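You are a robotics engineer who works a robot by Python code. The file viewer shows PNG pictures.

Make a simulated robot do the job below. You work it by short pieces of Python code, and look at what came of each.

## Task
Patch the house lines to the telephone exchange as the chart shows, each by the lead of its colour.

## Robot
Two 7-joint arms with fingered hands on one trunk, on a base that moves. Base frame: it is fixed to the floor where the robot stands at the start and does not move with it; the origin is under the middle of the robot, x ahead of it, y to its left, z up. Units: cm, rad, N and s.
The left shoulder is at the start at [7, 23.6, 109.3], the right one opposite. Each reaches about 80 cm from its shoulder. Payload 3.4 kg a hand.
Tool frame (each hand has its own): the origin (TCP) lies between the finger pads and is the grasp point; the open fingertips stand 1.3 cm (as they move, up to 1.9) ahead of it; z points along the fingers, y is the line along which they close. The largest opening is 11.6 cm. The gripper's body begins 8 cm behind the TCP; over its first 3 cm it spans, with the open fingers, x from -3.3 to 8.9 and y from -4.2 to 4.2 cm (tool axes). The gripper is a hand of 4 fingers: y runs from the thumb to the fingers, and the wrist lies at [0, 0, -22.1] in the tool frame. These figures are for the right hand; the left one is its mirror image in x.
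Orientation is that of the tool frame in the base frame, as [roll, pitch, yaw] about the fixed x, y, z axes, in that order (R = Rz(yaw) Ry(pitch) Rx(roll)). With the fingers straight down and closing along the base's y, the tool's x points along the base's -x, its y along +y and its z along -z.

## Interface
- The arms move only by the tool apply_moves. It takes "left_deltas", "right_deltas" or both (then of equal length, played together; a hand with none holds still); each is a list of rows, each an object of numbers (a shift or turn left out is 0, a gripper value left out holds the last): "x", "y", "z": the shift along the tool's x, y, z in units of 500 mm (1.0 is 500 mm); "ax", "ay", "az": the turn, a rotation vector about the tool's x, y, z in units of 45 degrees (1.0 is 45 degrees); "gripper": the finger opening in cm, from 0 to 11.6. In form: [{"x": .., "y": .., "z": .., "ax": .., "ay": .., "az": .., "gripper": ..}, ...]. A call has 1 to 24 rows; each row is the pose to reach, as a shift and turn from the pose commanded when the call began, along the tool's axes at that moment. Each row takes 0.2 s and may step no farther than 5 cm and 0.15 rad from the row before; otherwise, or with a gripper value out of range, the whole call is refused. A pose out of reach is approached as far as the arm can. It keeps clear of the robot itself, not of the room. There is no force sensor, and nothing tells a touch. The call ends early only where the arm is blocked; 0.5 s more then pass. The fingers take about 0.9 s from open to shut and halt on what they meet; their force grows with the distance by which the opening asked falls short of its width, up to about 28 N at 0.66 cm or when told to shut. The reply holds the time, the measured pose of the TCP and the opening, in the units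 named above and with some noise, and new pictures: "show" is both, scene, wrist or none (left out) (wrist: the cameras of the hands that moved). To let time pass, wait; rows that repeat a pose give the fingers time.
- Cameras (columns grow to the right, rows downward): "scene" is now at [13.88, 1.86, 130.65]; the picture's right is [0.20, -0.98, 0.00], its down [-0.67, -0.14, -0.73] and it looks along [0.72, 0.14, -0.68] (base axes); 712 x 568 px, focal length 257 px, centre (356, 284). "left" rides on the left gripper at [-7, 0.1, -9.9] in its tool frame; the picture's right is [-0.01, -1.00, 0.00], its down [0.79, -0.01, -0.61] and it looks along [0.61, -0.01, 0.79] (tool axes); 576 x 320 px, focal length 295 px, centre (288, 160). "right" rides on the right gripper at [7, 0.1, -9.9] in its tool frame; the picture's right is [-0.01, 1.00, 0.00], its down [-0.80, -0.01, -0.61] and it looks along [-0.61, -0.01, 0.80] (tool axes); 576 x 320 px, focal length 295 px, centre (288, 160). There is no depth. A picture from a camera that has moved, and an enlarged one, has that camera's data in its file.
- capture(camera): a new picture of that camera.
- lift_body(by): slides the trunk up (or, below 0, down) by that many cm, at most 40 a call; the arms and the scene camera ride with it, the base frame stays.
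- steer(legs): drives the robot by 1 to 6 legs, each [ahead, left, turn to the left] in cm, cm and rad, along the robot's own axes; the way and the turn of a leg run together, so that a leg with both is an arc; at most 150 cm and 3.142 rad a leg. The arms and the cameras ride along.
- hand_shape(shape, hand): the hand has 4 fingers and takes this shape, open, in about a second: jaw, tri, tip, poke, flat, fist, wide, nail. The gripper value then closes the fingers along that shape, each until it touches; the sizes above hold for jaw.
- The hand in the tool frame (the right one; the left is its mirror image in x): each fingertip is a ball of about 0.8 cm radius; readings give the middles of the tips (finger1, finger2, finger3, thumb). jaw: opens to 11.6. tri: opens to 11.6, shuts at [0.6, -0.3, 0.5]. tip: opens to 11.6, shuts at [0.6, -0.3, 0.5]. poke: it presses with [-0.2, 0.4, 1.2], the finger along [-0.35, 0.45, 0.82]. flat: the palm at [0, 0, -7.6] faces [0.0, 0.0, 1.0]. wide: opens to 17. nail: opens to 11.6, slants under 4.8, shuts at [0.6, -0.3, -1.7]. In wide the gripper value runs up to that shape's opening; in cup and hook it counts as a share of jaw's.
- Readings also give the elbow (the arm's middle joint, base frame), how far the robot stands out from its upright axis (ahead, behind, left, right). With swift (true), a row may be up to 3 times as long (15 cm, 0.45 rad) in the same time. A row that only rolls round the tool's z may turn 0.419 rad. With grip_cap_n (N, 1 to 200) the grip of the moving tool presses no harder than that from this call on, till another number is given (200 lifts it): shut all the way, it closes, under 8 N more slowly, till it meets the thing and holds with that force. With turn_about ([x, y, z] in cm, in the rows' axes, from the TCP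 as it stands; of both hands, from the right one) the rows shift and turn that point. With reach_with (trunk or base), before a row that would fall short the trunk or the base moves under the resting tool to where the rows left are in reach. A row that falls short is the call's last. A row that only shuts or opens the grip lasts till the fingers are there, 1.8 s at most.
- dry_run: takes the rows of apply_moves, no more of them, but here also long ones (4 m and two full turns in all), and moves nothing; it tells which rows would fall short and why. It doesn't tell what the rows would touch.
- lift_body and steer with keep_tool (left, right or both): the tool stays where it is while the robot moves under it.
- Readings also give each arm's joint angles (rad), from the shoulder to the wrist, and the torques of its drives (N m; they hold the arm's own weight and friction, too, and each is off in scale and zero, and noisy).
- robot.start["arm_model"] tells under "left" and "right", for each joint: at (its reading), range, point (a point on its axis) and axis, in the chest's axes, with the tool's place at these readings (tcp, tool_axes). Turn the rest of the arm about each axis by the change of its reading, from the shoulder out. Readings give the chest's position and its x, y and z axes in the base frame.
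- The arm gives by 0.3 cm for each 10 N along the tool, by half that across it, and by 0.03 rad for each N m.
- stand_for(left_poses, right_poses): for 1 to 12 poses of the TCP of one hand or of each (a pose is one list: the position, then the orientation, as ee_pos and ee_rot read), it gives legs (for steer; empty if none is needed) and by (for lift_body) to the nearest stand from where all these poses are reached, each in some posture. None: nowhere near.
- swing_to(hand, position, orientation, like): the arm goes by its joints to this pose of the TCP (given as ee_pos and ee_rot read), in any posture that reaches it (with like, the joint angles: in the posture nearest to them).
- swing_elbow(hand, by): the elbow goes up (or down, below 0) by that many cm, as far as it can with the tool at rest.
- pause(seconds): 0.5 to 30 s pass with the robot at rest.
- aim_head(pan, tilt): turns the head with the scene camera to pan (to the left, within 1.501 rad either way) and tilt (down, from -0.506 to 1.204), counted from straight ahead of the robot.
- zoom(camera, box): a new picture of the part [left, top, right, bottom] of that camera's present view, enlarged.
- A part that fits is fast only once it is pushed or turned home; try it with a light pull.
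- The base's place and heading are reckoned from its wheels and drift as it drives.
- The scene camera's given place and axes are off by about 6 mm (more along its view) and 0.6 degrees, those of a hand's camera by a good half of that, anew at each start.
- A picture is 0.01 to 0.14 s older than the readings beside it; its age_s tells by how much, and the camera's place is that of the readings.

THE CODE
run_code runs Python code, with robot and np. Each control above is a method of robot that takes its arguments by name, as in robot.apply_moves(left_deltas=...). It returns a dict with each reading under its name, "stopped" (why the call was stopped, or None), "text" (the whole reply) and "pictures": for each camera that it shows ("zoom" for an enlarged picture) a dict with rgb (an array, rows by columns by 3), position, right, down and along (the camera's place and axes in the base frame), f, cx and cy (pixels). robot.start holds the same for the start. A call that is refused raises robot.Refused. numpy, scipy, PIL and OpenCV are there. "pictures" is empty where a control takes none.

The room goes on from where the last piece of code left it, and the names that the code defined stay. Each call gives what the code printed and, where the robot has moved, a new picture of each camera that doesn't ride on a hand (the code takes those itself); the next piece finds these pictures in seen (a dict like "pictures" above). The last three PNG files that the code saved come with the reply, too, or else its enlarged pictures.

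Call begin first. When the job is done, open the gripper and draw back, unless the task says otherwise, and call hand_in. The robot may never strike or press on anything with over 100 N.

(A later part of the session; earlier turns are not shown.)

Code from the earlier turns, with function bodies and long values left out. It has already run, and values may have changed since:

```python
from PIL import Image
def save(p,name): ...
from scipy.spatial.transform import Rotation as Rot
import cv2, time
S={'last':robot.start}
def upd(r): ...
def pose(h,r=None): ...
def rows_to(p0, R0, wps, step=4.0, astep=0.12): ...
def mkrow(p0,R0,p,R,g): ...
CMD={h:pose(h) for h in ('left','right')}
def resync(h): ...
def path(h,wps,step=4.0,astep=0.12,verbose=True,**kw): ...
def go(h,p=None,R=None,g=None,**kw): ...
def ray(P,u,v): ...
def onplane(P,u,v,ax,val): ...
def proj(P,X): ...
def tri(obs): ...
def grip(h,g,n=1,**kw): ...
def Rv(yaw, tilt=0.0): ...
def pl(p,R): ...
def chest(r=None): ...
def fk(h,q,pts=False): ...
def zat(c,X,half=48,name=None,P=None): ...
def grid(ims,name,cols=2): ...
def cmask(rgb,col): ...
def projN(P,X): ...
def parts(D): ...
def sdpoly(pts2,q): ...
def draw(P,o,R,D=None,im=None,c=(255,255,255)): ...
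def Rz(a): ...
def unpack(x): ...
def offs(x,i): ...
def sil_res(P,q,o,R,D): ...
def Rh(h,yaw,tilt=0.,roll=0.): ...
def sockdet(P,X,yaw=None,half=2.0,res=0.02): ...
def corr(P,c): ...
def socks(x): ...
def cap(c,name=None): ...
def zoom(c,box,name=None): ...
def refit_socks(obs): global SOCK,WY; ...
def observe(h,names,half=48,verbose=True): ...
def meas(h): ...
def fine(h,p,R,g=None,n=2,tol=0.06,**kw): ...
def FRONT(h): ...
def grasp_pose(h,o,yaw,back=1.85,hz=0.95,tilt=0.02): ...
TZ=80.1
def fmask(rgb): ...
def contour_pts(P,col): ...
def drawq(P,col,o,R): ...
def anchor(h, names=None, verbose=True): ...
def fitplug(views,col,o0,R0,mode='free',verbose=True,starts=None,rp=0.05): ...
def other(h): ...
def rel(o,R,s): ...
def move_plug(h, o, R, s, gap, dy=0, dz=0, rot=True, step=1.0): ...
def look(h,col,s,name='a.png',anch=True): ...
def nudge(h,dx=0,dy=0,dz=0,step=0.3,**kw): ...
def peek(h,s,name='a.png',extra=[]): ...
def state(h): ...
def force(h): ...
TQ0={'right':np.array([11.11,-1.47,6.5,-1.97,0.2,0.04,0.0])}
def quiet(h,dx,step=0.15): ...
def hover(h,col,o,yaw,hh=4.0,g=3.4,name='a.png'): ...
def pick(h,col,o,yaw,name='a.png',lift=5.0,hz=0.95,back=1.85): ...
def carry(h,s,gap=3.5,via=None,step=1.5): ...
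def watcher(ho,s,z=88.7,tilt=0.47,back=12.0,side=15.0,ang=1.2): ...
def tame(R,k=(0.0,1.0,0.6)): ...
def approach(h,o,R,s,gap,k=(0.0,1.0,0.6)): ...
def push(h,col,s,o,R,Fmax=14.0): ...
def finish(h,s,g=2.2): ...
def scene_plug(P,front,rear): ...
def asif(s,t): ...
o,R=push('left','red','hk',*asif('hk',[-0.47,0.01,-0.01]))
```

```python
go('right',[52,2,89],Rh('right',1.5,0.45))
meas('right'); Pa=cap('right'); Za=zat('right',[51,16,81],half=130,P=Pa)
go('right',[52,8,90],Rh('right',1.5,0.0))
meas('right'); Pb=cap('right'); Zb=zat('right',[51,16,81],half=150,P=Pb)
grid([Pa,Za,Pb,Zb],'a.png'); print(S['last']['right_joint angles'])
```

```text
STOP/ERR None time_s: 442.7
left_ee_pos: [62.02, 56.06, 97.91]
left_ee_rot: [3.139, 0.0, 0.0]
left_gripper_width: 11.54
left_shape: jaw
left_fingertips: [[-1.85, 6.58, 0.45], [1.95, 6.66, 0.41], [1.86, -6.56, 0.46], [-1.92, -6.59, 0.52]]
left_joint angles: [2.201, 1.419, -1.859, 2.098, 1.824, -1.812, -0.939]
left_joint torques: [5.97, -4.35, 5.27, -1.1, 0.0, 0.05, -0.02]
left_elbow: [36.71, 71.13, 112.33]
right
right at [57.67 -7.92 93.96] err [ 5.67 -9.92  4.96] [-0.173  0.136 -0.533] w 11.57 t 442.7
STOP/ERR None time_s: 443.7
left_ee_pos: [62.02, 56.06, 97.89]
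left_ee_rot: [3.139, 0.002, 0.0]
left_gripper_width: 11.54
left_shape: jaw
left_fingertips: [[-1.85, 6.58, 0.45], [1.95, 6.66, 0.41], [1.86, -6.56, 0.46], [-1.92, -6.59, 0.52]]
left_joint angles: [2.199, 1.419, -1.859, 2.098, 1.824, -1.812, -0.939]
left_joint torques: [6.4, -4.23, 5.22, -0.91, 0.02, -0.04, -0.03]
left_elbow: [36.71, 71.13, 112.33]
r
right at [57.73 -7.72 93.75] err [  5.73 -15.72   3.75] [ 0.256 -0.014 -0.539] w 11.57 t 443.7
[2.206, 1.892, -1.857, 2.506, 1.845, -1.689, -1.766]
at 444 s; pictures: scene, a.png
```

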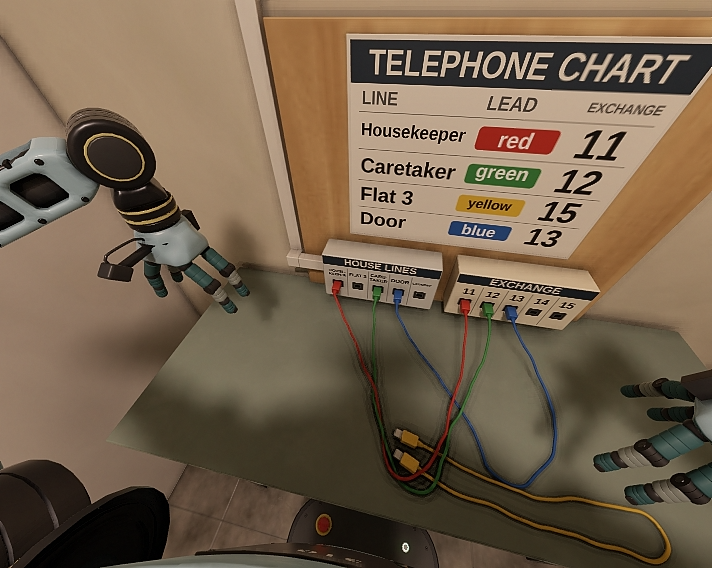

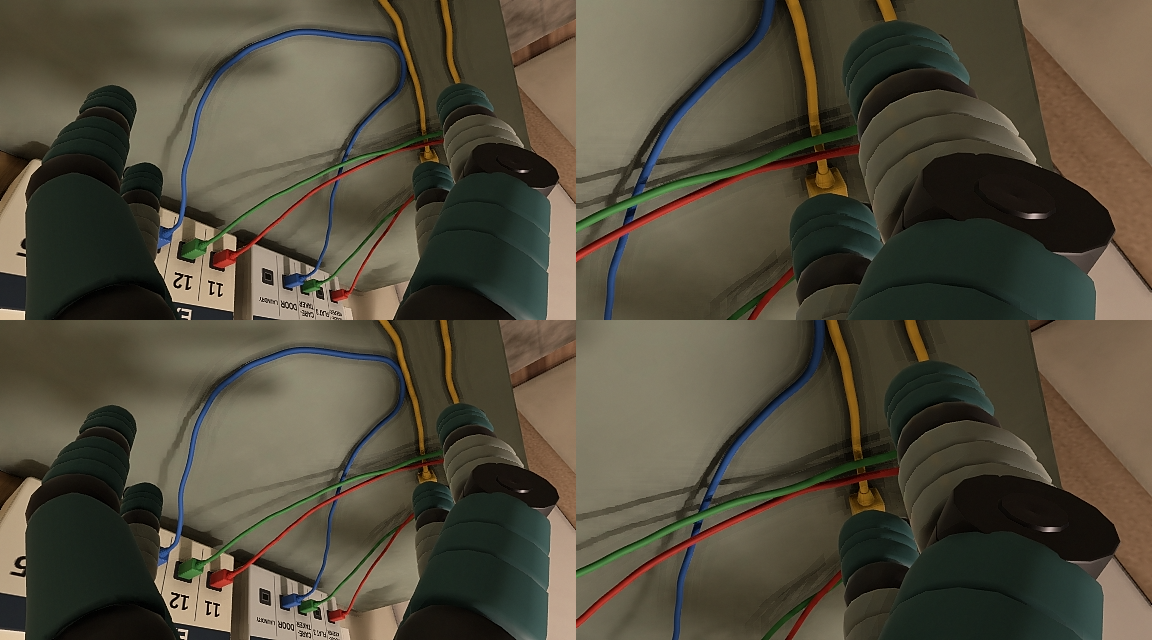

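```python
r=upd(robot.lift_body(by=12)); print(r['chest position'],r['stopped'],r['right_elbow'],r['left_elbow'])
for h in CMD: resync(h)
go('right',[55,2,90],Rh('right',1.5,0.3))
meas('right'); Pa=cap('right'); Za=zat('right',[55,15,82],half=150,P=Pa)
print(S['last']['right_joint angles'])
go('right',[56,10,93],Rh('right',1.5,-0.1))
meas('right'); Pb=cap('right'); Zb=zat('right',[55,15,82],half=150,P=Pb)
grid([Pa,Za,Pb,Zb],'a.png'); print(S['last']['right_joint angles'])
```

```text
[27.01, 20.16, 121.05] None [33.02, -29.85, 116.51] [36.63, 71.26, 124.57]
STOP/ERR None time_s: 446.8
left_ee_pos: [61.94, 56.09, 109.94]
left_ee_rot: [3.139, 0.002, 0.0]
left_gripper_width: 11.54
left_shape: jaw
left_fingertips: [[-1.85, 6.58, 0.45], [1.95, 6.66, 0.41], [1.86, -6.56, 0.46], [-1.92, -6.59, 0.52]]
left_joint angles: [2.229, 1.421, -1.894, 2.101, 1.824, -1.803, -0.941]
left_joint torques: [6.37, -4.9, 5.46, -1.1, 0.02, -0.02, -0.02]
left_elbow: [36.63, 71.26, 124.57]
r
right at [ 57.75  -7.62 105.5 ] err [ 2.75 -9.62 15.5 ] [-0.03   0.087 -0.523] w 11.57 t 446.8
[2.227, 1.897, -1.894, 2.512, 1.829, -1.688, -1.773]
STOP/ERR None time_s: 448.1
left_ee_pos: [62.0, 56.03, 110.02]
left_ee_rot: [3.139, 0.002, 0.0]
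left_gripper_width: 11.54
left_shape: jaw
left_fingertips: [[-1.85, 6.58, 0.45], [1.95, 6.66, 0.41], [1.86, -6.56, 0.46], [-1.92, -6.59, 0.52]]
left_joint angles: [2.229, 1.421, -1.894, 2.101, 1.824, -1.803, -0.941]
left_joint torques: [6.37, -3.93, 5.29, -0.82, 0.01, 0.01, -0.02]
left_elbow: [36.63, 71.26, 124.57]
r
right at [ 57.76  -7.47 105.3 ] err [  1.76 -17.47  12.3 ] [ 0.35  -0.042 -0.525] w 11.57 t 448.1
[2.224, 1.885, -1.899, 2.508, 1.829, -1.679, -1.777]
at 449 s; pictures: scene, a.png
```

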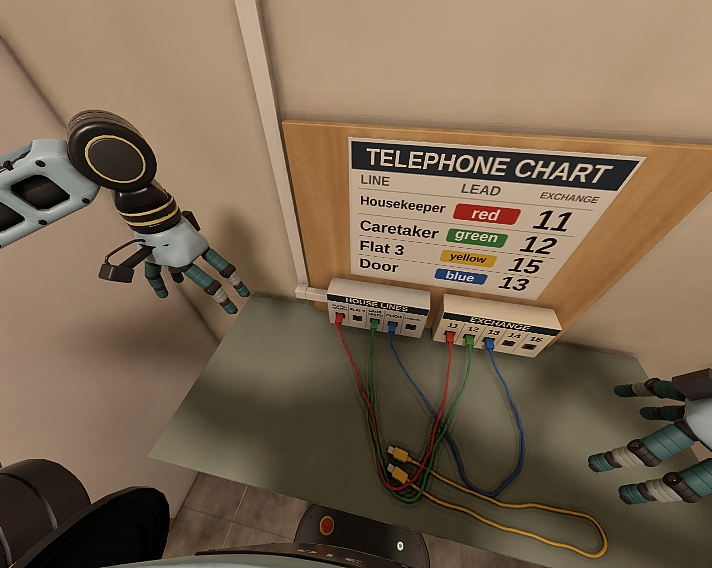

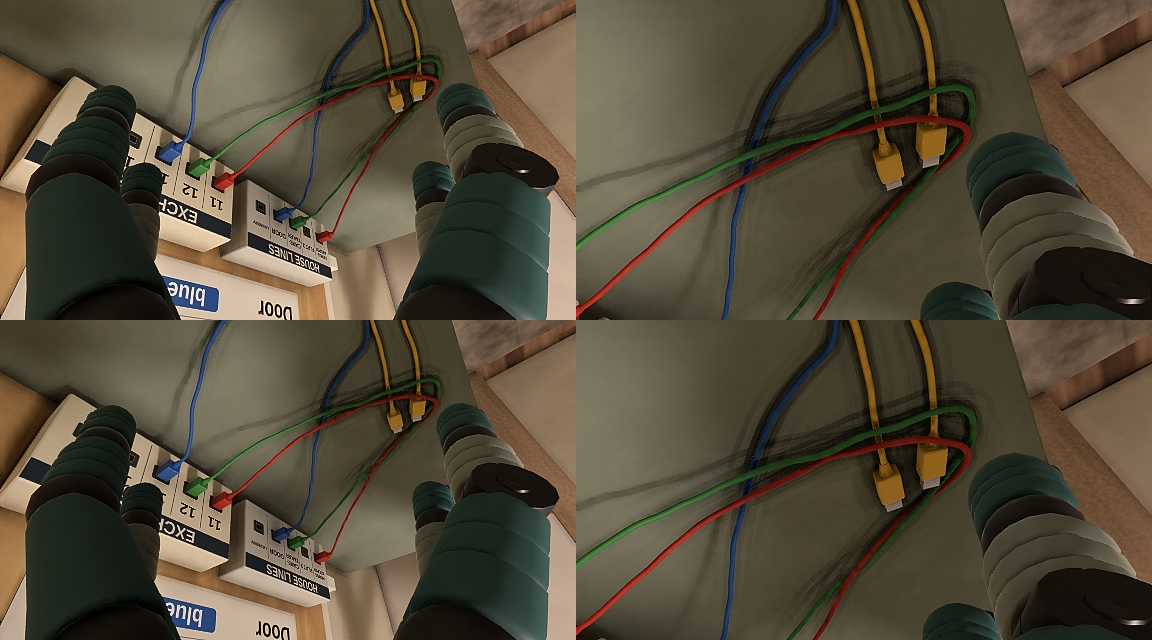

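```python
def path(h,wps,step=4.0,astep=0.12,verbose=True,**kw):
    p0,R0=CMD[h]
    rows=rows_to(p0,R0,wps,step,astep)
    r=None
    while rows:
        ch,rows=rows[:24],rows[24:]
        p0,R0=CMD[h]
        r=upd(robot.apply_moves(**{h+'_deltas':[mkrow(p0,R0,*x) for x in ch]},**kw))
        CMD[h]=(ch[-1][0],ch[-1][1])
        pm,Rm=pose(h)
        e=pm-CMD[h][0]; ea=Rot.from_matrix(Rm@CMD[h][1].T).as_rotvec()
        if r['stopped'] or np.linalg.norm(e)>1.2:
            resync(h); raise RuntimeError('fell short %s %s %s %s'%(r['stopped'],e.round(1),r[h+'_joint angles'],r['text'][-300:]))
    if verbose: print(h,'at',pm.round(2),'err',e.round(2),ea.round(3),'w',r[h+'_gripper_width'],'t',r['time_s'])
    return r
go('right',[62,-6,96],Rh('right',0.9,0.1))
go('right',[58,2,91],Rh('right',1.4,0.25))
meas('right'); Pa=cap('right'); Za=zat('right',[55,15,82],half=150,P=Pa)
print(S['last']['right_joint angles'])
go('right',[57,10,92],Rh('right',1.5,-0.1))
meas('right'); Pb=cap('right'); Zb=zat('right',[55,15,82],half=150,P=Pb)
grid([Pa,Za,Pb,Zb],'a.png'); print(S['last']['right_joint angles'])
```

```text
right at [61.91 -5.96 96.08] err [-0.09  0.04  0.08] [-0.001  0.005  0.008] w 11.57 t 449.8
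right at [58.43  1.28 91.47] err [ 0.43 -0.72  0.47] [-0.019  0.009 -0.049] w 11.57 t 451.4
[1.819, 1.461, -2.173, 2.52, 1.349, -1.119, -1.791]
Traceback (most recent call last):
  File "code73", line 20, in <module>
    go('right',[57,10,92],Rh('right',1.5,-0.1))
    ~~^^^^^^^^^^^^^^^^^^^^^^^^^^^^^^^^^^^^^^^^^
  File "code2", line 49, in go
    return path(h,[(p,R,g)],**kw)
  File "code73", line 13, in path
    resync(h); raise RuntimeError('fell short %s %s %s %s'%(r['stopped'],e.round(1),r[h+'_joint angles'],r['text'][-300:]))
               ^^^^^^^^^^^^^^^^^^^^^^^^^^^^^^^^^^^^^^^^^^^^^^^^^^^^^^^^^^^^^^^^^^^^^^^^^^^^^^^^^^^^^^^^^^^^^^^^^^^^^^^^^^^^
RuntimeError: fell short None [ 1.  -0.6  0.5] [1.777, 0.693, -2.005, 2.337, 1.51, -1.356, -1.339] [4.363, -1.571]
trunk travel left (down, up): [-71.9, 22.1]
robot x, y, heading: [27.06, 20.23, 0.065]
stands out: [42.4, 26.3, 57.0, 46.0]
chest position: [27.23, 20.36, 121.02]
chest axes: [[0.9979, 0.0646, -0.0021], [-0.0646, 0.9979, -0.0009], [0.0021, 0.0011, 1.0]]
head pan, tilt: [0.201, 0.799]
at 453 s; pictures: scene, 1152_zoom.png
```

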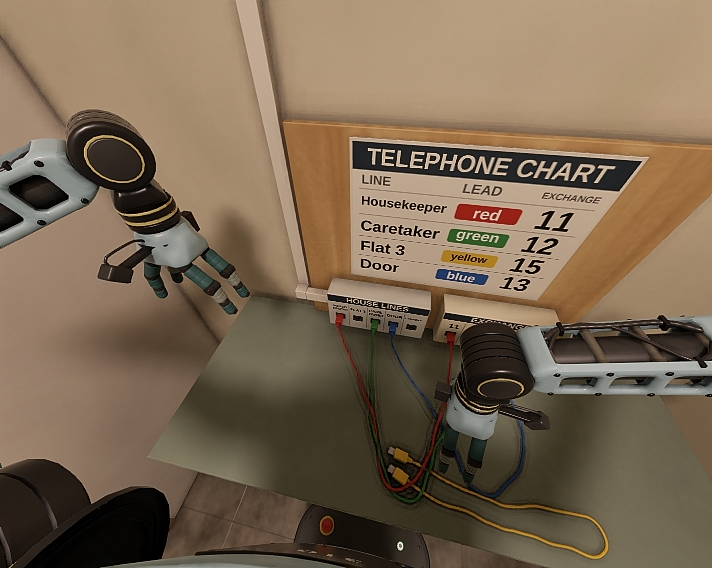

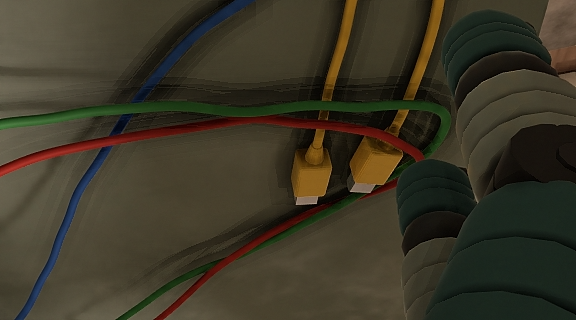

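```python
meas('right'); resync('right'); Pb=cap('right'); Zb=zat('right',[55,15,82],half=150,P=Pb)
def dmap(P,col):
    m=cmask(P['rgb'],col).astype(np.uint8); return cv2.distanceTransform(m,cv2.DIST_L2,3)
def trace(col,views,xs,yr,zr=(80.1,88)):
    Ds=[dmap(P,col) for P in views]; out=[]
    for x in xs:
        Y,Zz=np.meshgrid(np.arange(*yr,0.05),np.arange(*zr,0.05)); W=np.stack([x+0*Y,Y,Zz],-1); sc=np.ones(Y.shape)
        for P,D in zip(views,Ds):
            uv=(projN(P,W)-0.5).astype(np.float32); sc*=cv2.remap(D,uv[...,0],uv[...,1],cv2.INTER_LINEAR)
        i=np.unravel_index(sc.argmax(),sc.shape); out.append(np.r_[W[i],sc.max()])
    return np.array(out)
for col in ('red','green'): print(col); print(trace(col,[Za,Zb],np.arange(48,65,1.5),(7,16.5)).round(1))
print('blue'); print(trace('blue',[Za,Zb],np.arange(54,66,2),(3,18)).round(1))
grid([Pa,Za,Pb,Zb],'a.png')
```

```text
red
[[48.   7.  80.1  0. ]
 [49.5 15.5 81.5 34.2]
 [51.  14.1 81.7 37.2]
 [52.5 13.4 81.7 33.6]
 [54.  12.8 81.7 30. ]
 [55.5 12.  81.8 23. ]
 [57.  11.6 82.  20.3]
 [58.5 11.5 82.  26.1]
 [60.  11.3 82.2 26. ]
 [61.5 11.  82.4 29. ]
 [63.  10.6 82.8 28.7]
 [64.5 10.2 83.3 26.1]]
green
[[48.  13.7 81.2 29.7]
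 [49.5 12.1 84.7 24.1]
 [51.  12.5 81.6 27.1]
 [52.5 12.1 81.6 32.2]
 [54.  11.6 81.7 27.4]
 [55.5 11.5 81.7 26.7]
 [57.  11.1 81.8 28.2]
 [58.5 10.3 82.  28.7]
 [60.   9.5 82.3 30. ]
 [61.5  9.  82.6 31.8]
 [63.   8.5 83.  27.4]
 [64.5  8.1 83.4 30.7]]
blue
[[54.   3.  80.1  0. ]
 [56.   3.  80.1  0. ]
 [58.   3.  80.1  0. ]
 [60.   8.8 80.9 30.5]
 [62.  10.5 81.7 19.2]
 [64.  12.7 82.2 21.8]]
at 454 s; pictures: scene, a.png
```

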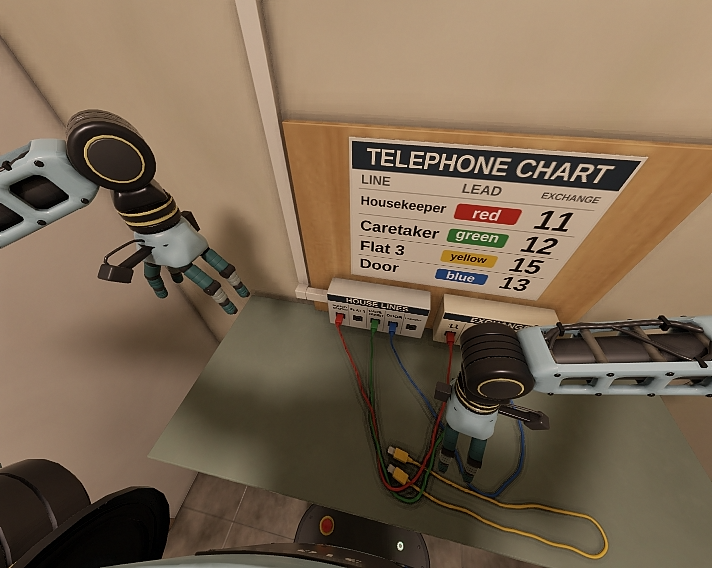

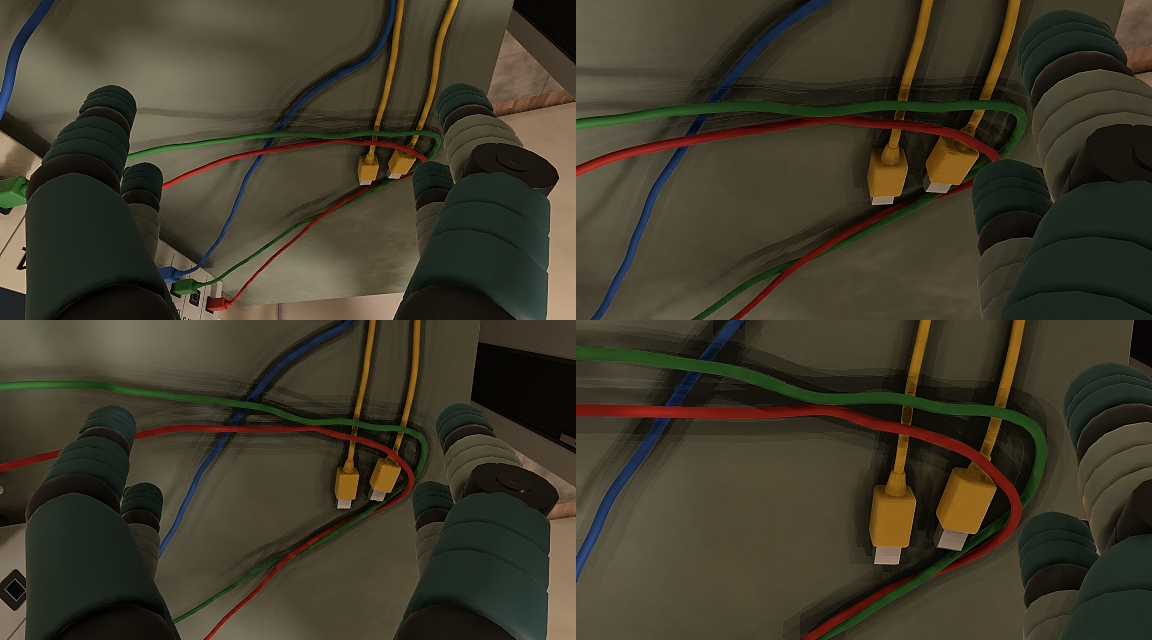

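```python
Rc=Rh('right',-0.28,0.0)
go('right',[57,11,90],Rc,g=2.9)
go('right',[56.7,11.4,84.3],Rc,step=1.0); meas('right')
P=cap('right'); Z=zoom('right',[138,20,438,260]); im=Z['rgb'].copy()
pm,Rm=pose('right')
for sx in (-1,1):
    for sy in (-1,1):
        u,v=projN(Z,np.r_[(pm+Rm@[1.9*sx,2.25*sy,0.45])[:2],81.4]); cv2.circle(im,(int(u),int(v)),int(0.8*Z['f']/15),(255,255,255),1)
grid([P,im],'a.png')
```

```text
right at [57.09 10.96 89.98] err [ 0.09 -0.04 -0.02] [-0.009  0.001  0.003] w 2.79 t 457.4
right at [56.69 11.24 84.46] err [-0.01 -0.16  0.16] [-0.009  0.001  0.003] w 2.8 t 459.0
at 460 s; pictures: scene, a.png
```

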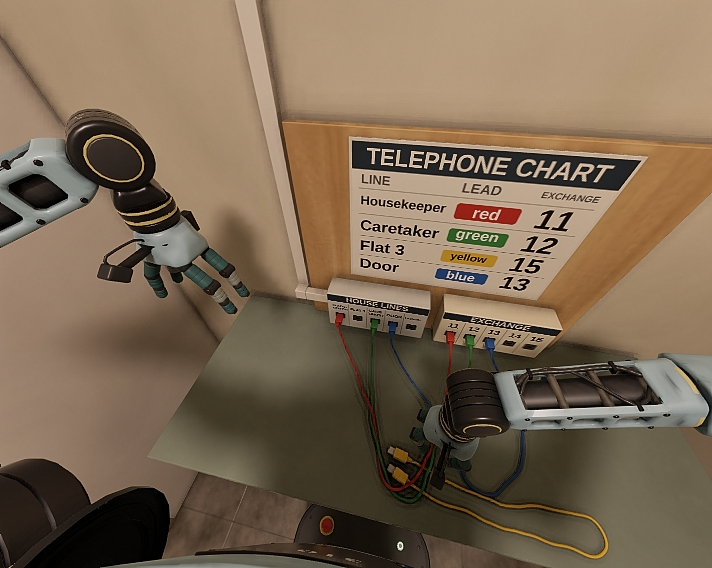

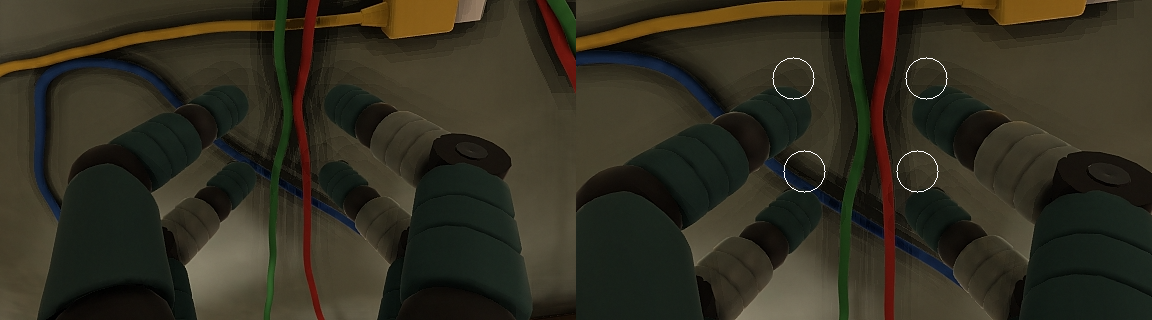

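```python
go('right',[56.55,11.65,81.45],Rc,step=0.6)
Z0=zoom('right',[138,20,438,260])
r=grip('right',0.0,1,grip_cap_n=5); r=grip('right',0.0,2); print(r['right_gripper_width'],r['right_fingertips'])
Z1=zoom('right',[138,20,438,260])
TQ0['right']=np.array(r['right_joint torques'])
go('right',[56.5,12,85.5],Rc,step=0.6); print(force('right'))
grid([Z0,Z1,cap('right'),zoom('scene',[330,380,540,540])['rgb'][100:420,60:636]],'a.png')
```

```text
right at [56.47 11.5  81.41] err [-0.08 -0.15 -0.04] [-0.009  0.001  0.003] w 2.8 t 461.0
0.0 [[1.97, 0.78, 0.6], [-1.92, 0.69, 0.42], [-1.83, -0.74, 0.63], [1.95, -0.83, 0.55]]
right at [56.47 11.84 85.46] err [-0.03 -0.16 -0.04] [-0.009  0.001  0.003] w 0.0 t 466.2
[1.  0.  1.8]
at 466 s; pictures: scene, a.png
```

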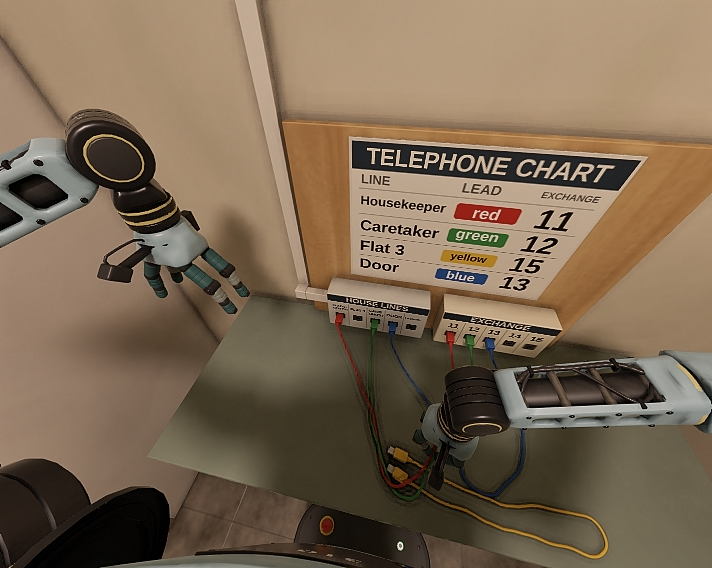

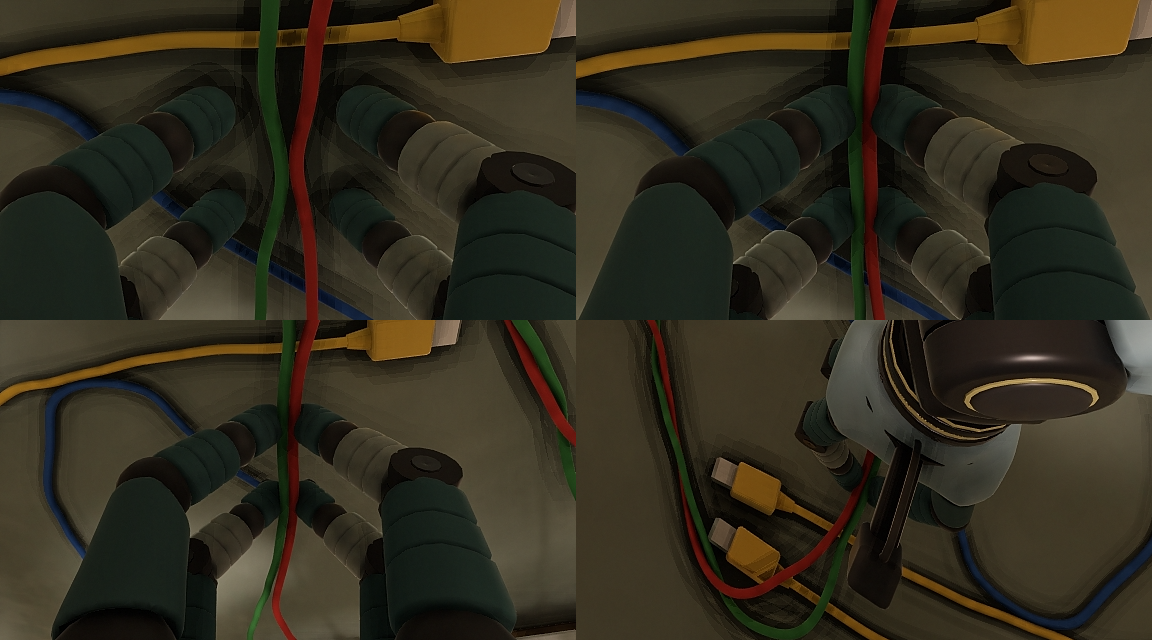

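```python
C0=np.array([77.3,7.6])
def arcp(a,z,rad=21.0): return np.r_[C0+rad*np.array([-np.cos(a),np.sin(a)]),z]
path('right',[(arcp(a,87.0),Rh('right',-a-0.05,0.0),None) for a in (0.25,0.35,0.45,0.55)],step=0.8); print(force('right'))
cap('scene','b.png')
path('right',[(arcp(a,87.0),Rh('right',-a-0.1,0.0),None) for a in (0.65,0.75,0.85)],step=0.8); print(force('right'))
cap('right','a.png');
```

```text
right at [59.4  18.39 86.91] err [ 0.   -0.19 -0.09] [-0.005  0.004 -0.001] w 0.0 t 469.0
[1.7 0.7 4.3]
right at [63.49 23.22 86.73] err [ 0.05 -0.16 -0.27] [-0.     0.     0.002] w 0.0 t 471.4
[1.1 1.2 5.1]
at 471 s; pictures: scene, b.png, a.png
```

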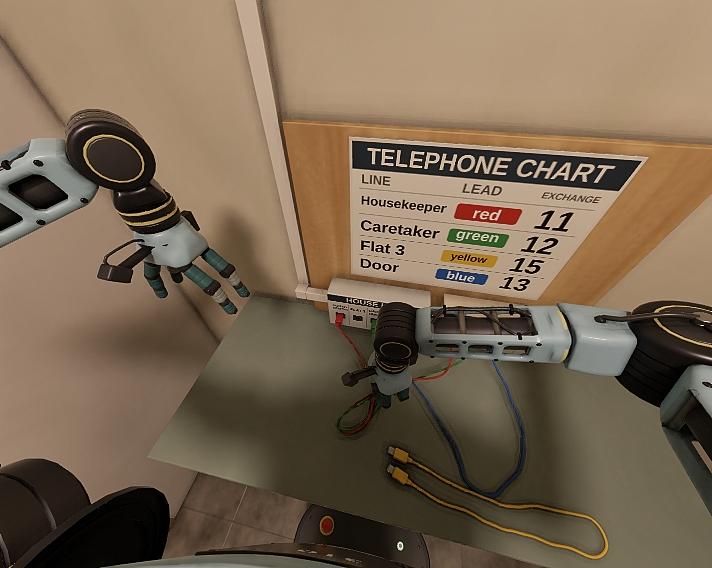

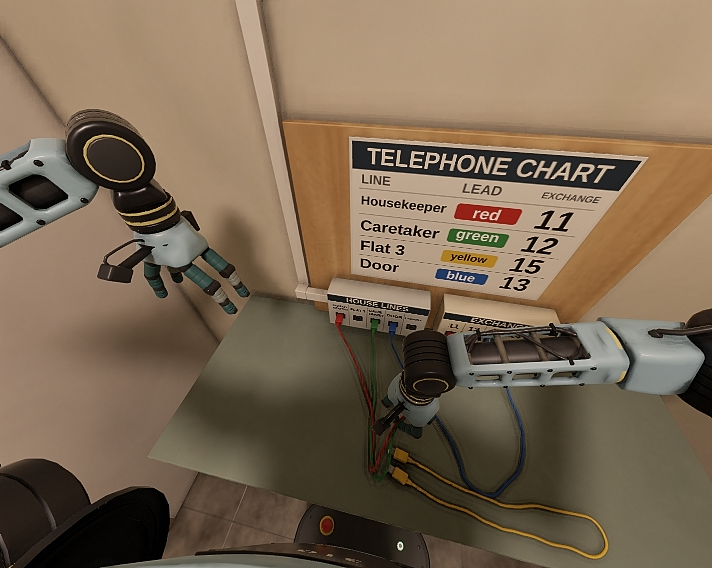

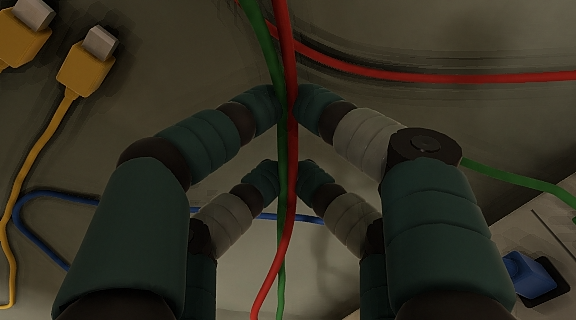

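```python
go('right',arcp(0.85,84.0),step=0.6)
r=grip('right',3.0,2,grip_cap_n=200)
Z0=cap('right')
go('right',arcp(0.85,91.0),step=0.8)
Z1=cap('right')
go('right',[62,0,96],Rh('right',0.3))
grid([Z0,Z1],'a.png'); Zs=zoom('scene',[310,270,620,568],'b.png')
```

```text
right at [63.34 23.28 83.97] err [-0.1  -0.1  -0.03] [0.001 0.002 0.002] w 0.0 t 472.9
right at [63.41 23.16 90.92] err [-0.03 -0.22 -0.08] [0.001 0.002 0.002] w 2.97 t 476.7
right at [62.   -0.2  96.07] err [ 0.   -0.2   0.07] [-0.001 -0.001 -0.   ] w 2.89 t 479.6
at 480 s; pictures: scene, a.png, b.png
```

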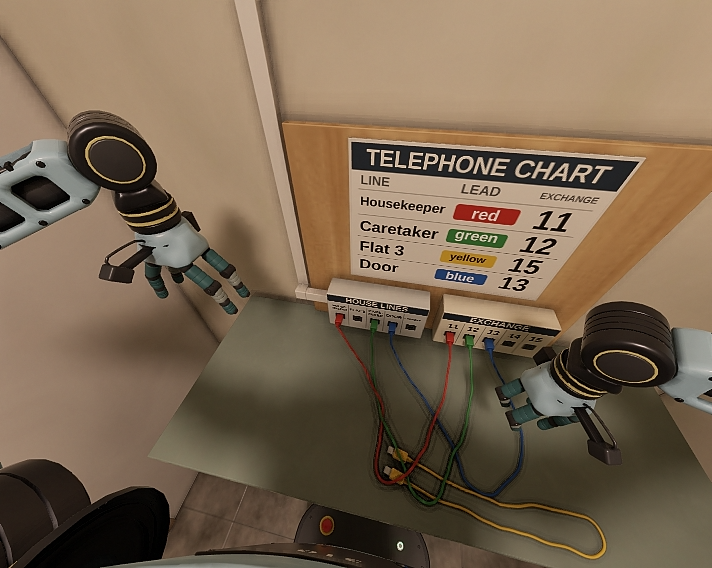

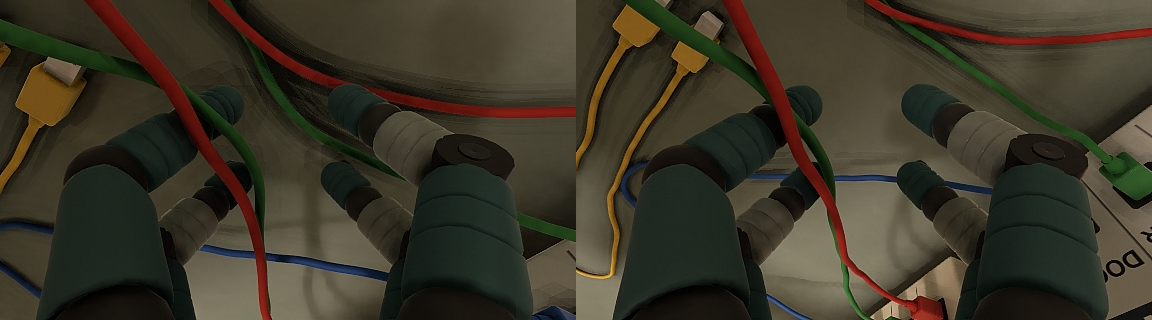

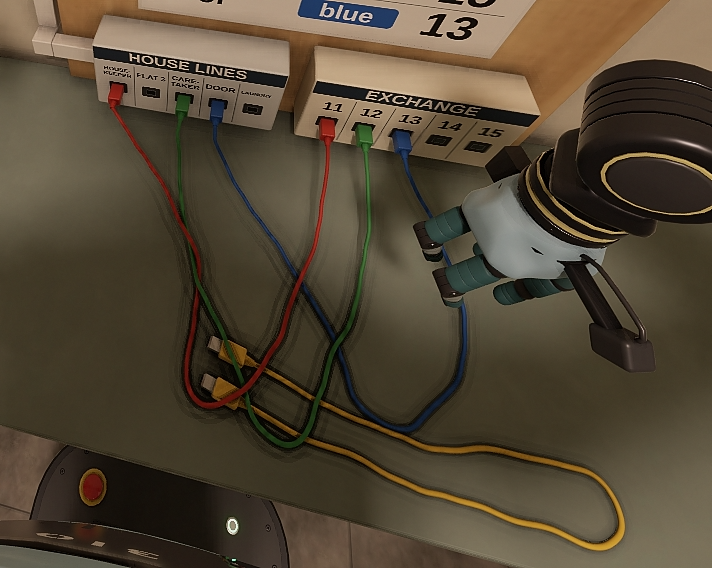

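```python
go('right',[66,-8,97],Rh('right',1.0))
r=upd(robot.lift_body(by=7)); print(r['chest position'])
for h in CMD: resync(h)
go('right',[60,-9,93],Rh('right',1.5)); 
go('right',[54,-10,89],Rh('right',1.5),g=3.0); print(S['last']['right_joint angles'],S['last']['right_elbow'])
meas('right'); P=cap('right'); Ps=cap('scene')
def cordline(P,col,z,y0,y1,x0,x1,dy=2):
    D=dmap(P,col); out={}
    for y in np.arange(y0,y1,dy):
        xs=np.arange(x0,x1,0.03); W=np.stack([xs,y+0*xs,z+0*xs],-1); uv=(projN(P,W)-0.5).astype(np.float32)
        s=cv2.remap(D,uv[None,:,0],uv[None,:,1],cv2.INTER_LINEAR)[0]>0.2
        e=np.flatnonzero(np.diff(np.r_[0,s,0])).reshape(-1,2)
        out[float(y)]=[round(float(xs[a:b].mean()),1) for a,b in e if b-a>5]
    return out
print('Y',cordline(P,'yellow',TZ+0.22,-14,8,44,62)); print('B',cordline(P,'blue',TZ+0.22,-10,8,44,66))
print('Ys',cordline(Ps,'yellow',TZ+0.22,-28,20,44,62,3))
Image.fromarray(cv2.resize(P['rgb'],None,fx=2,fy=2)).save('a.png')
```

```text
right at [66.02 -8.16 96.98] err [ 0.02 -0.16 -0.02] [ 0.001  0.001 -0.   ] w 2.89 t 481.3
[27.14, 20.24, 128.23]
right at [60.   -8.98 93.25] err [0.   0.02 0.25] [-0.002  0.002  0.008] w 2.89 t 484.9
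right at [54.06 -9.97 89.25] err [0.06 0.03 0.25] [-0.002  0.002  0.006] w 2.89 t 486.0
[1.356, 1.656, -2.096, 2.419, 0.981, -1.096, -2.107] [36.78, -30.28, 126.92]
Y {-14.0: [53.1], -12.0: [48.1, 53.0], -10.0: [48.1, 52.8], -8.0: [47.9, 52.7], -6.0: [52.3], -4.0: [51.6], -2.0: [47.9], 0.0: [], 2.0: [51.3], 4.0: [51.5], 6.0: [48.7, 51.7]}
B {-10.0: [], -8.0: [], -6.0: [], -4.0: [56.2], -2.0: [54.1], 0.0: [52.1], 2.0: [51.8], 4.0: [52.3], 6.0: [54.3, 55.4]}
Ys {-28.0: [], -25.0: [59.1], -22.0: [], -19.0: [], -16.0: [48.1], -13.0: [47.9], -10.0: [47.8, 52.6], -7.0: [47.9, 52.2], -4.0: [47.8, 51.3], -1.0: [47.6, 51.0], 2.0: [47.9, 51.1], 5.0: [48.5, 51.4], 8.0: [48.4, 51.6], 11.0: [48.8, 52.5], 14.0: [49.3], 17.0: [50.6, 53.7]}
at 486 s; pictures: scene, a.png
```

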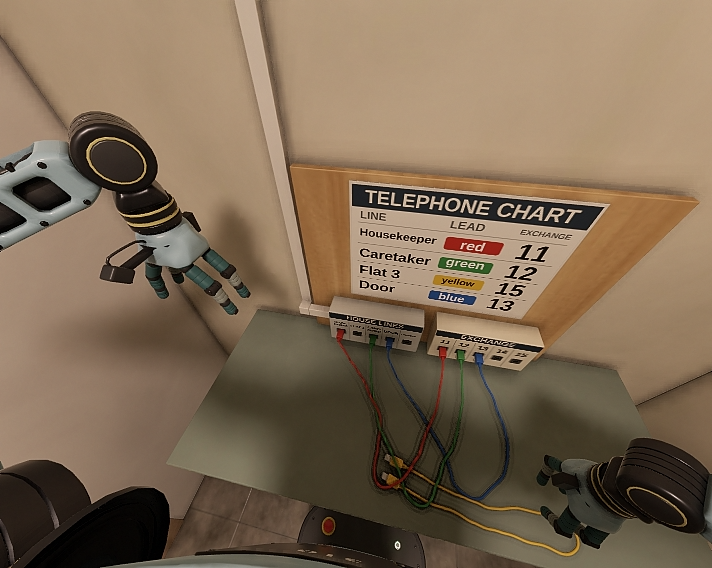

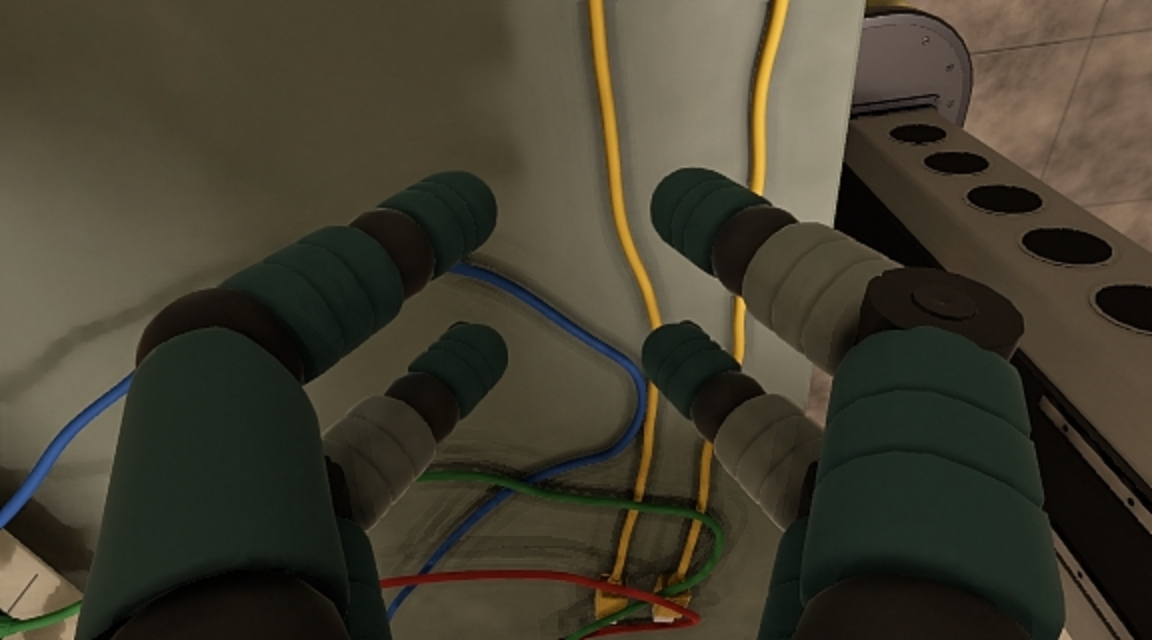

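```python
Rc=Rh('right',1.64,0.0)
go('right',[52.8,-9.5,83],Rc,step=1.5)
go('right',[52.8,-9.5,81.25],Rc,step=0.5)
Z0=zoom('right',[138,20,438,260])
r=grip('right',0.0,1,grip_cap_n=8); r=grip('right',0.0,2); print(r['right_gripper_width'],r['right_fingertips'])
go('right',[52.8,-9.5,81.9],Rc,step=0.3)
Z1=zoom('right',[138,20,438,260])
go('right',[52.8,-21.5,81.9],Rc,step=0.7); print(S['last']['right_elbow'])
grid([Z0,Z1,cap('right')],'a.png'); zoom('scene',[340,420,560,568],'b.png');
```

```text
right at [52.64 -9.54 83.08] err [-0.16 -0.04  0.08] [-0.003  0.004  0.001] w 2.89 t 488.0
right at [52.67 -9.54 81.53] err [-0.13 -0.04  0.28] [-0.003  0.004  0.001] w 2.89 t 489.3
0.0 [[1.89, 0.6, 0.7], [-1.93, 0.59, 0.64], [-1.89, -0.46, 0.66], [1.86, -0.3, 0.6]]
right at [52.89 -9.67 82.19] err [ 0.09 -0.17  0.29] [-0.003  0.004  0.001] w 0.0 t 492.9
right at [ 52.72 -21.57  82.06] err [-0.08 -0.07  0.16] [-0.001  0.005  0.001] w 0.0 t 497.2
[35.11, -30.25, 127.24]
at 498 s; pictures: scene, a.png, b.png
```

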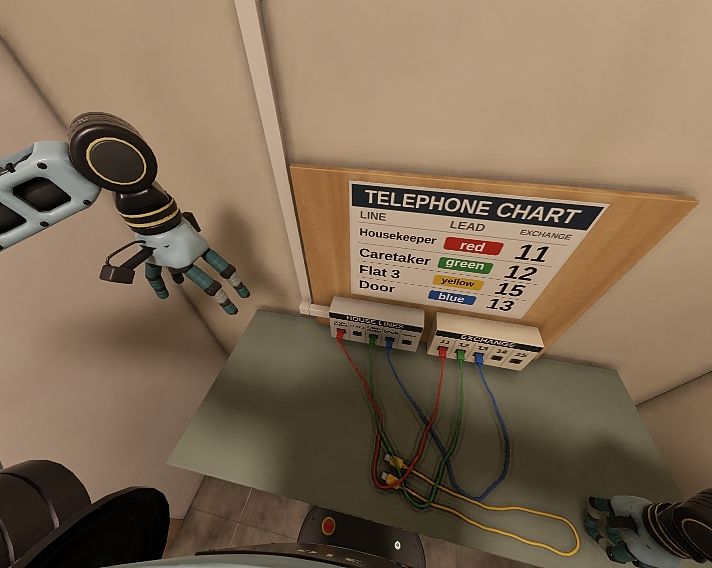

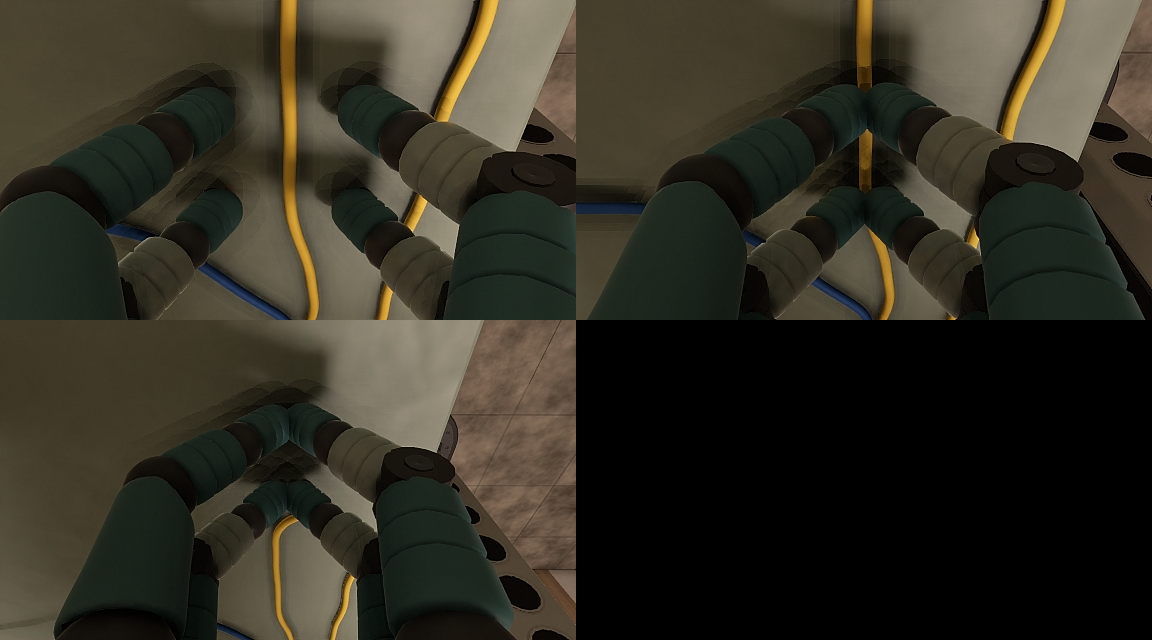

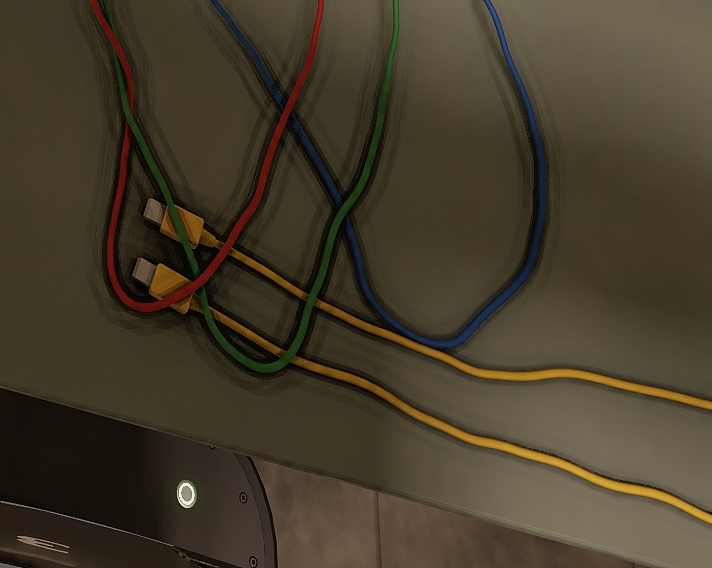

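```python
go('right',[52.8,-21.5,84],Rc,g=3.0,step=1.0)
go('right',[52.85,-9.5,84],Rc,step=2)
go('right',[52.85,-9.5,81.4],Rc,step=0.5); TQ0['right']=np.array(S['last']['right_joint torques'])
for z in (81.2,81.05,80.9,80.75):
    go('right',[52.85,-9.5,z],Rc,step=0.2,verbose=False); F=force('right')
    print(z,pose('right')[0].round(2),F,np.array(S['last']['right_fingertips'])[:,2])
    if F[2]<-2.5: break
zoom('right',[138,20,438,260],'a.png');
```

```text
right at [ 52.83 -21.48  84.32] err [0.03 0.02 0.32] [-0.003  0.004  0.001] w 2.94 t 500.8
right at [52.83 -9.51 84.17] err [-0.02 -0.01  0.17] [-0.003  0.004  0.001] w 2.96 t 502.8
right at [52.8  -9.52 81.58] err [-0.05 -0.02  0.18] [-0.003  0.004  0.001] w 2.94 t 504.3
81.2 [52.69 -9.69 81.5 ] [-0.1  0.2 -0.9] [0.48 0.59 0.46 0.48]
81.05 [52.69 -9.7  81.46] [-0.6 -0.  -2.1] [0.48 0.59 0.46 0.48]
80.9 [52.88 -9.63 81.33] [-0.2  0.9 -4.9] [0.48 0.59 0.46 0.48]
at 506 s; pictures: scene, a.png
```

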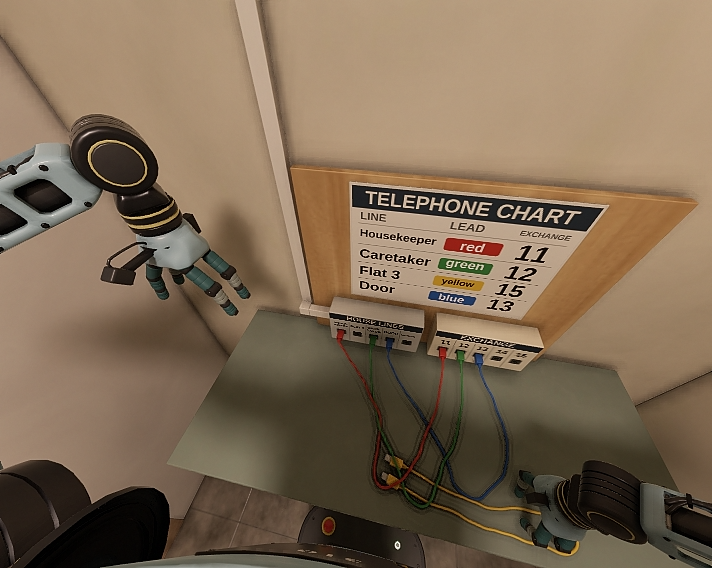

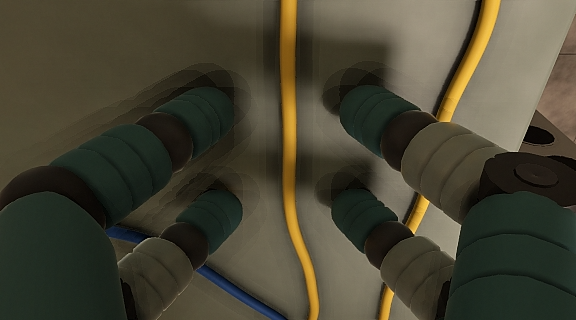

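```python
go('right',[52.85,-9.5,81.0],Rc,step=0.2,verbose=False)
r=grip('right',0.0,1,grip_cap_n=8); r=grip('right',0.0,2); print(r['right_gripper_width'],r['right_fingertips'],force('right'))
Z0=zoom('right',[138,20,438,260])
go('right',[52.85,-13.5,81.05],Rc,step=0.4); print(force('right'),S['last']['right_fingertips'])
Z1=zoom('right',[138,20,438,260])
grid([Z0,Z1],'a.png'); zoom('scene',[340,420,560,568],'b.png');
```

```text
0.0 [[1.92, 0.84, 0.58], [-1.94, 0.23, 0.58], [-1.9, -1.11, 0.49], [1.81, -0.4, 0.56]] [-1.8  1.5 -7.4]
right at [ 52.97 -13.52  81.54] err [ 0.12 -0.02  0.49] [-0.003  0.003 -0.   ] w 0.0 t 510.6
[-0.1 -1.6 -4.2] [[1.87, 0.83, 0.64], [-1.9, 0.2, 0.46], [-1.95, -0.88, 0.42], [1.83, -0.28, 0.49]]
at 511 s; pictures: scene, a.png, b.png
```

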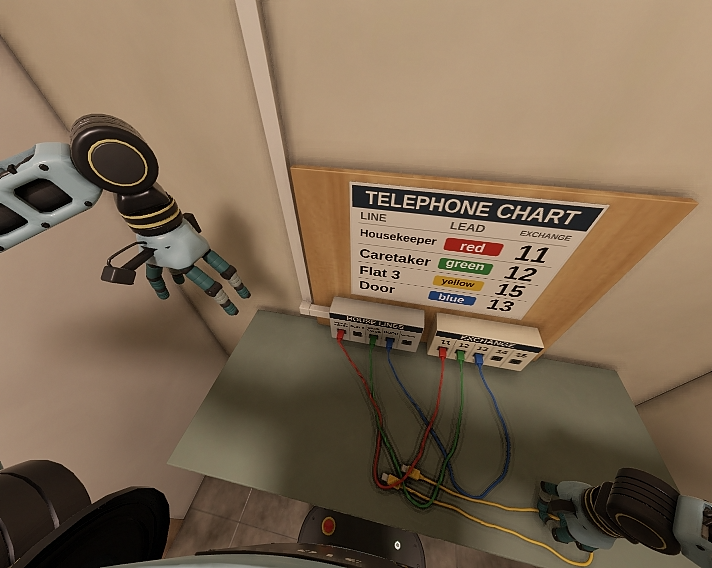

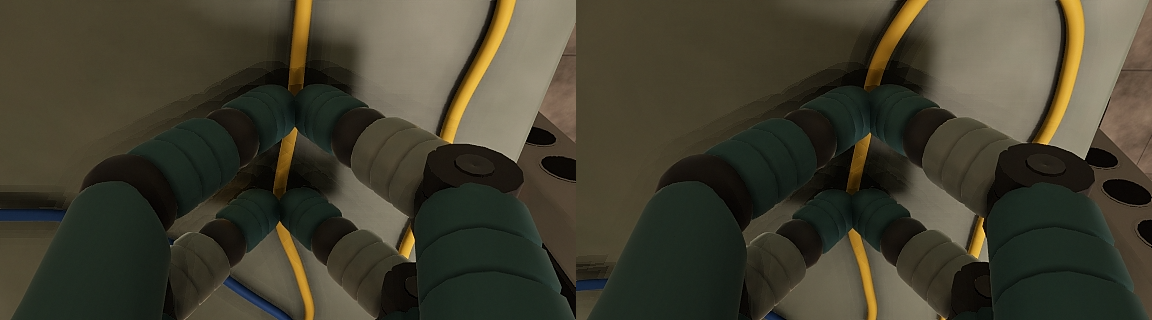

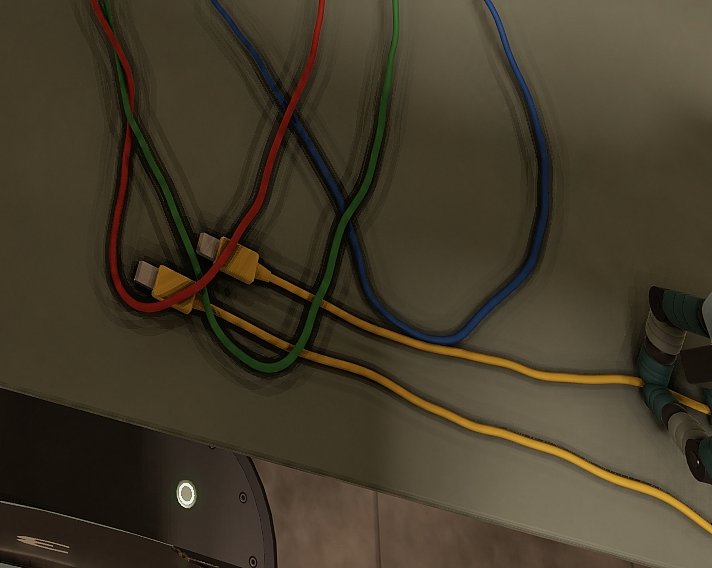

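```python
go('right',[54.8,-22,81.05],Rh('right',1.75,0.0),step=0.5); print(force('right'),S['last']['right_elbow'])
robot.aim_head(pan=-0.25,tilt=0.95)
grid([cap('right')],'a.png',1)
Ps=cap('scene'); zat('scene',[52,-3,80],half=150,P=Ps,name='b.png');
```

```text
right at [ 54.77 -21.96  81.57] err [-0.03  0.04  0.52] [-0.001  0.    -0.002] w 0.0 t 514.7
[ 0.3 -2.8 -4.5] [36.98, -30.16, 127.06]
at 516 s; pictures: scene, a.png, b.png
```

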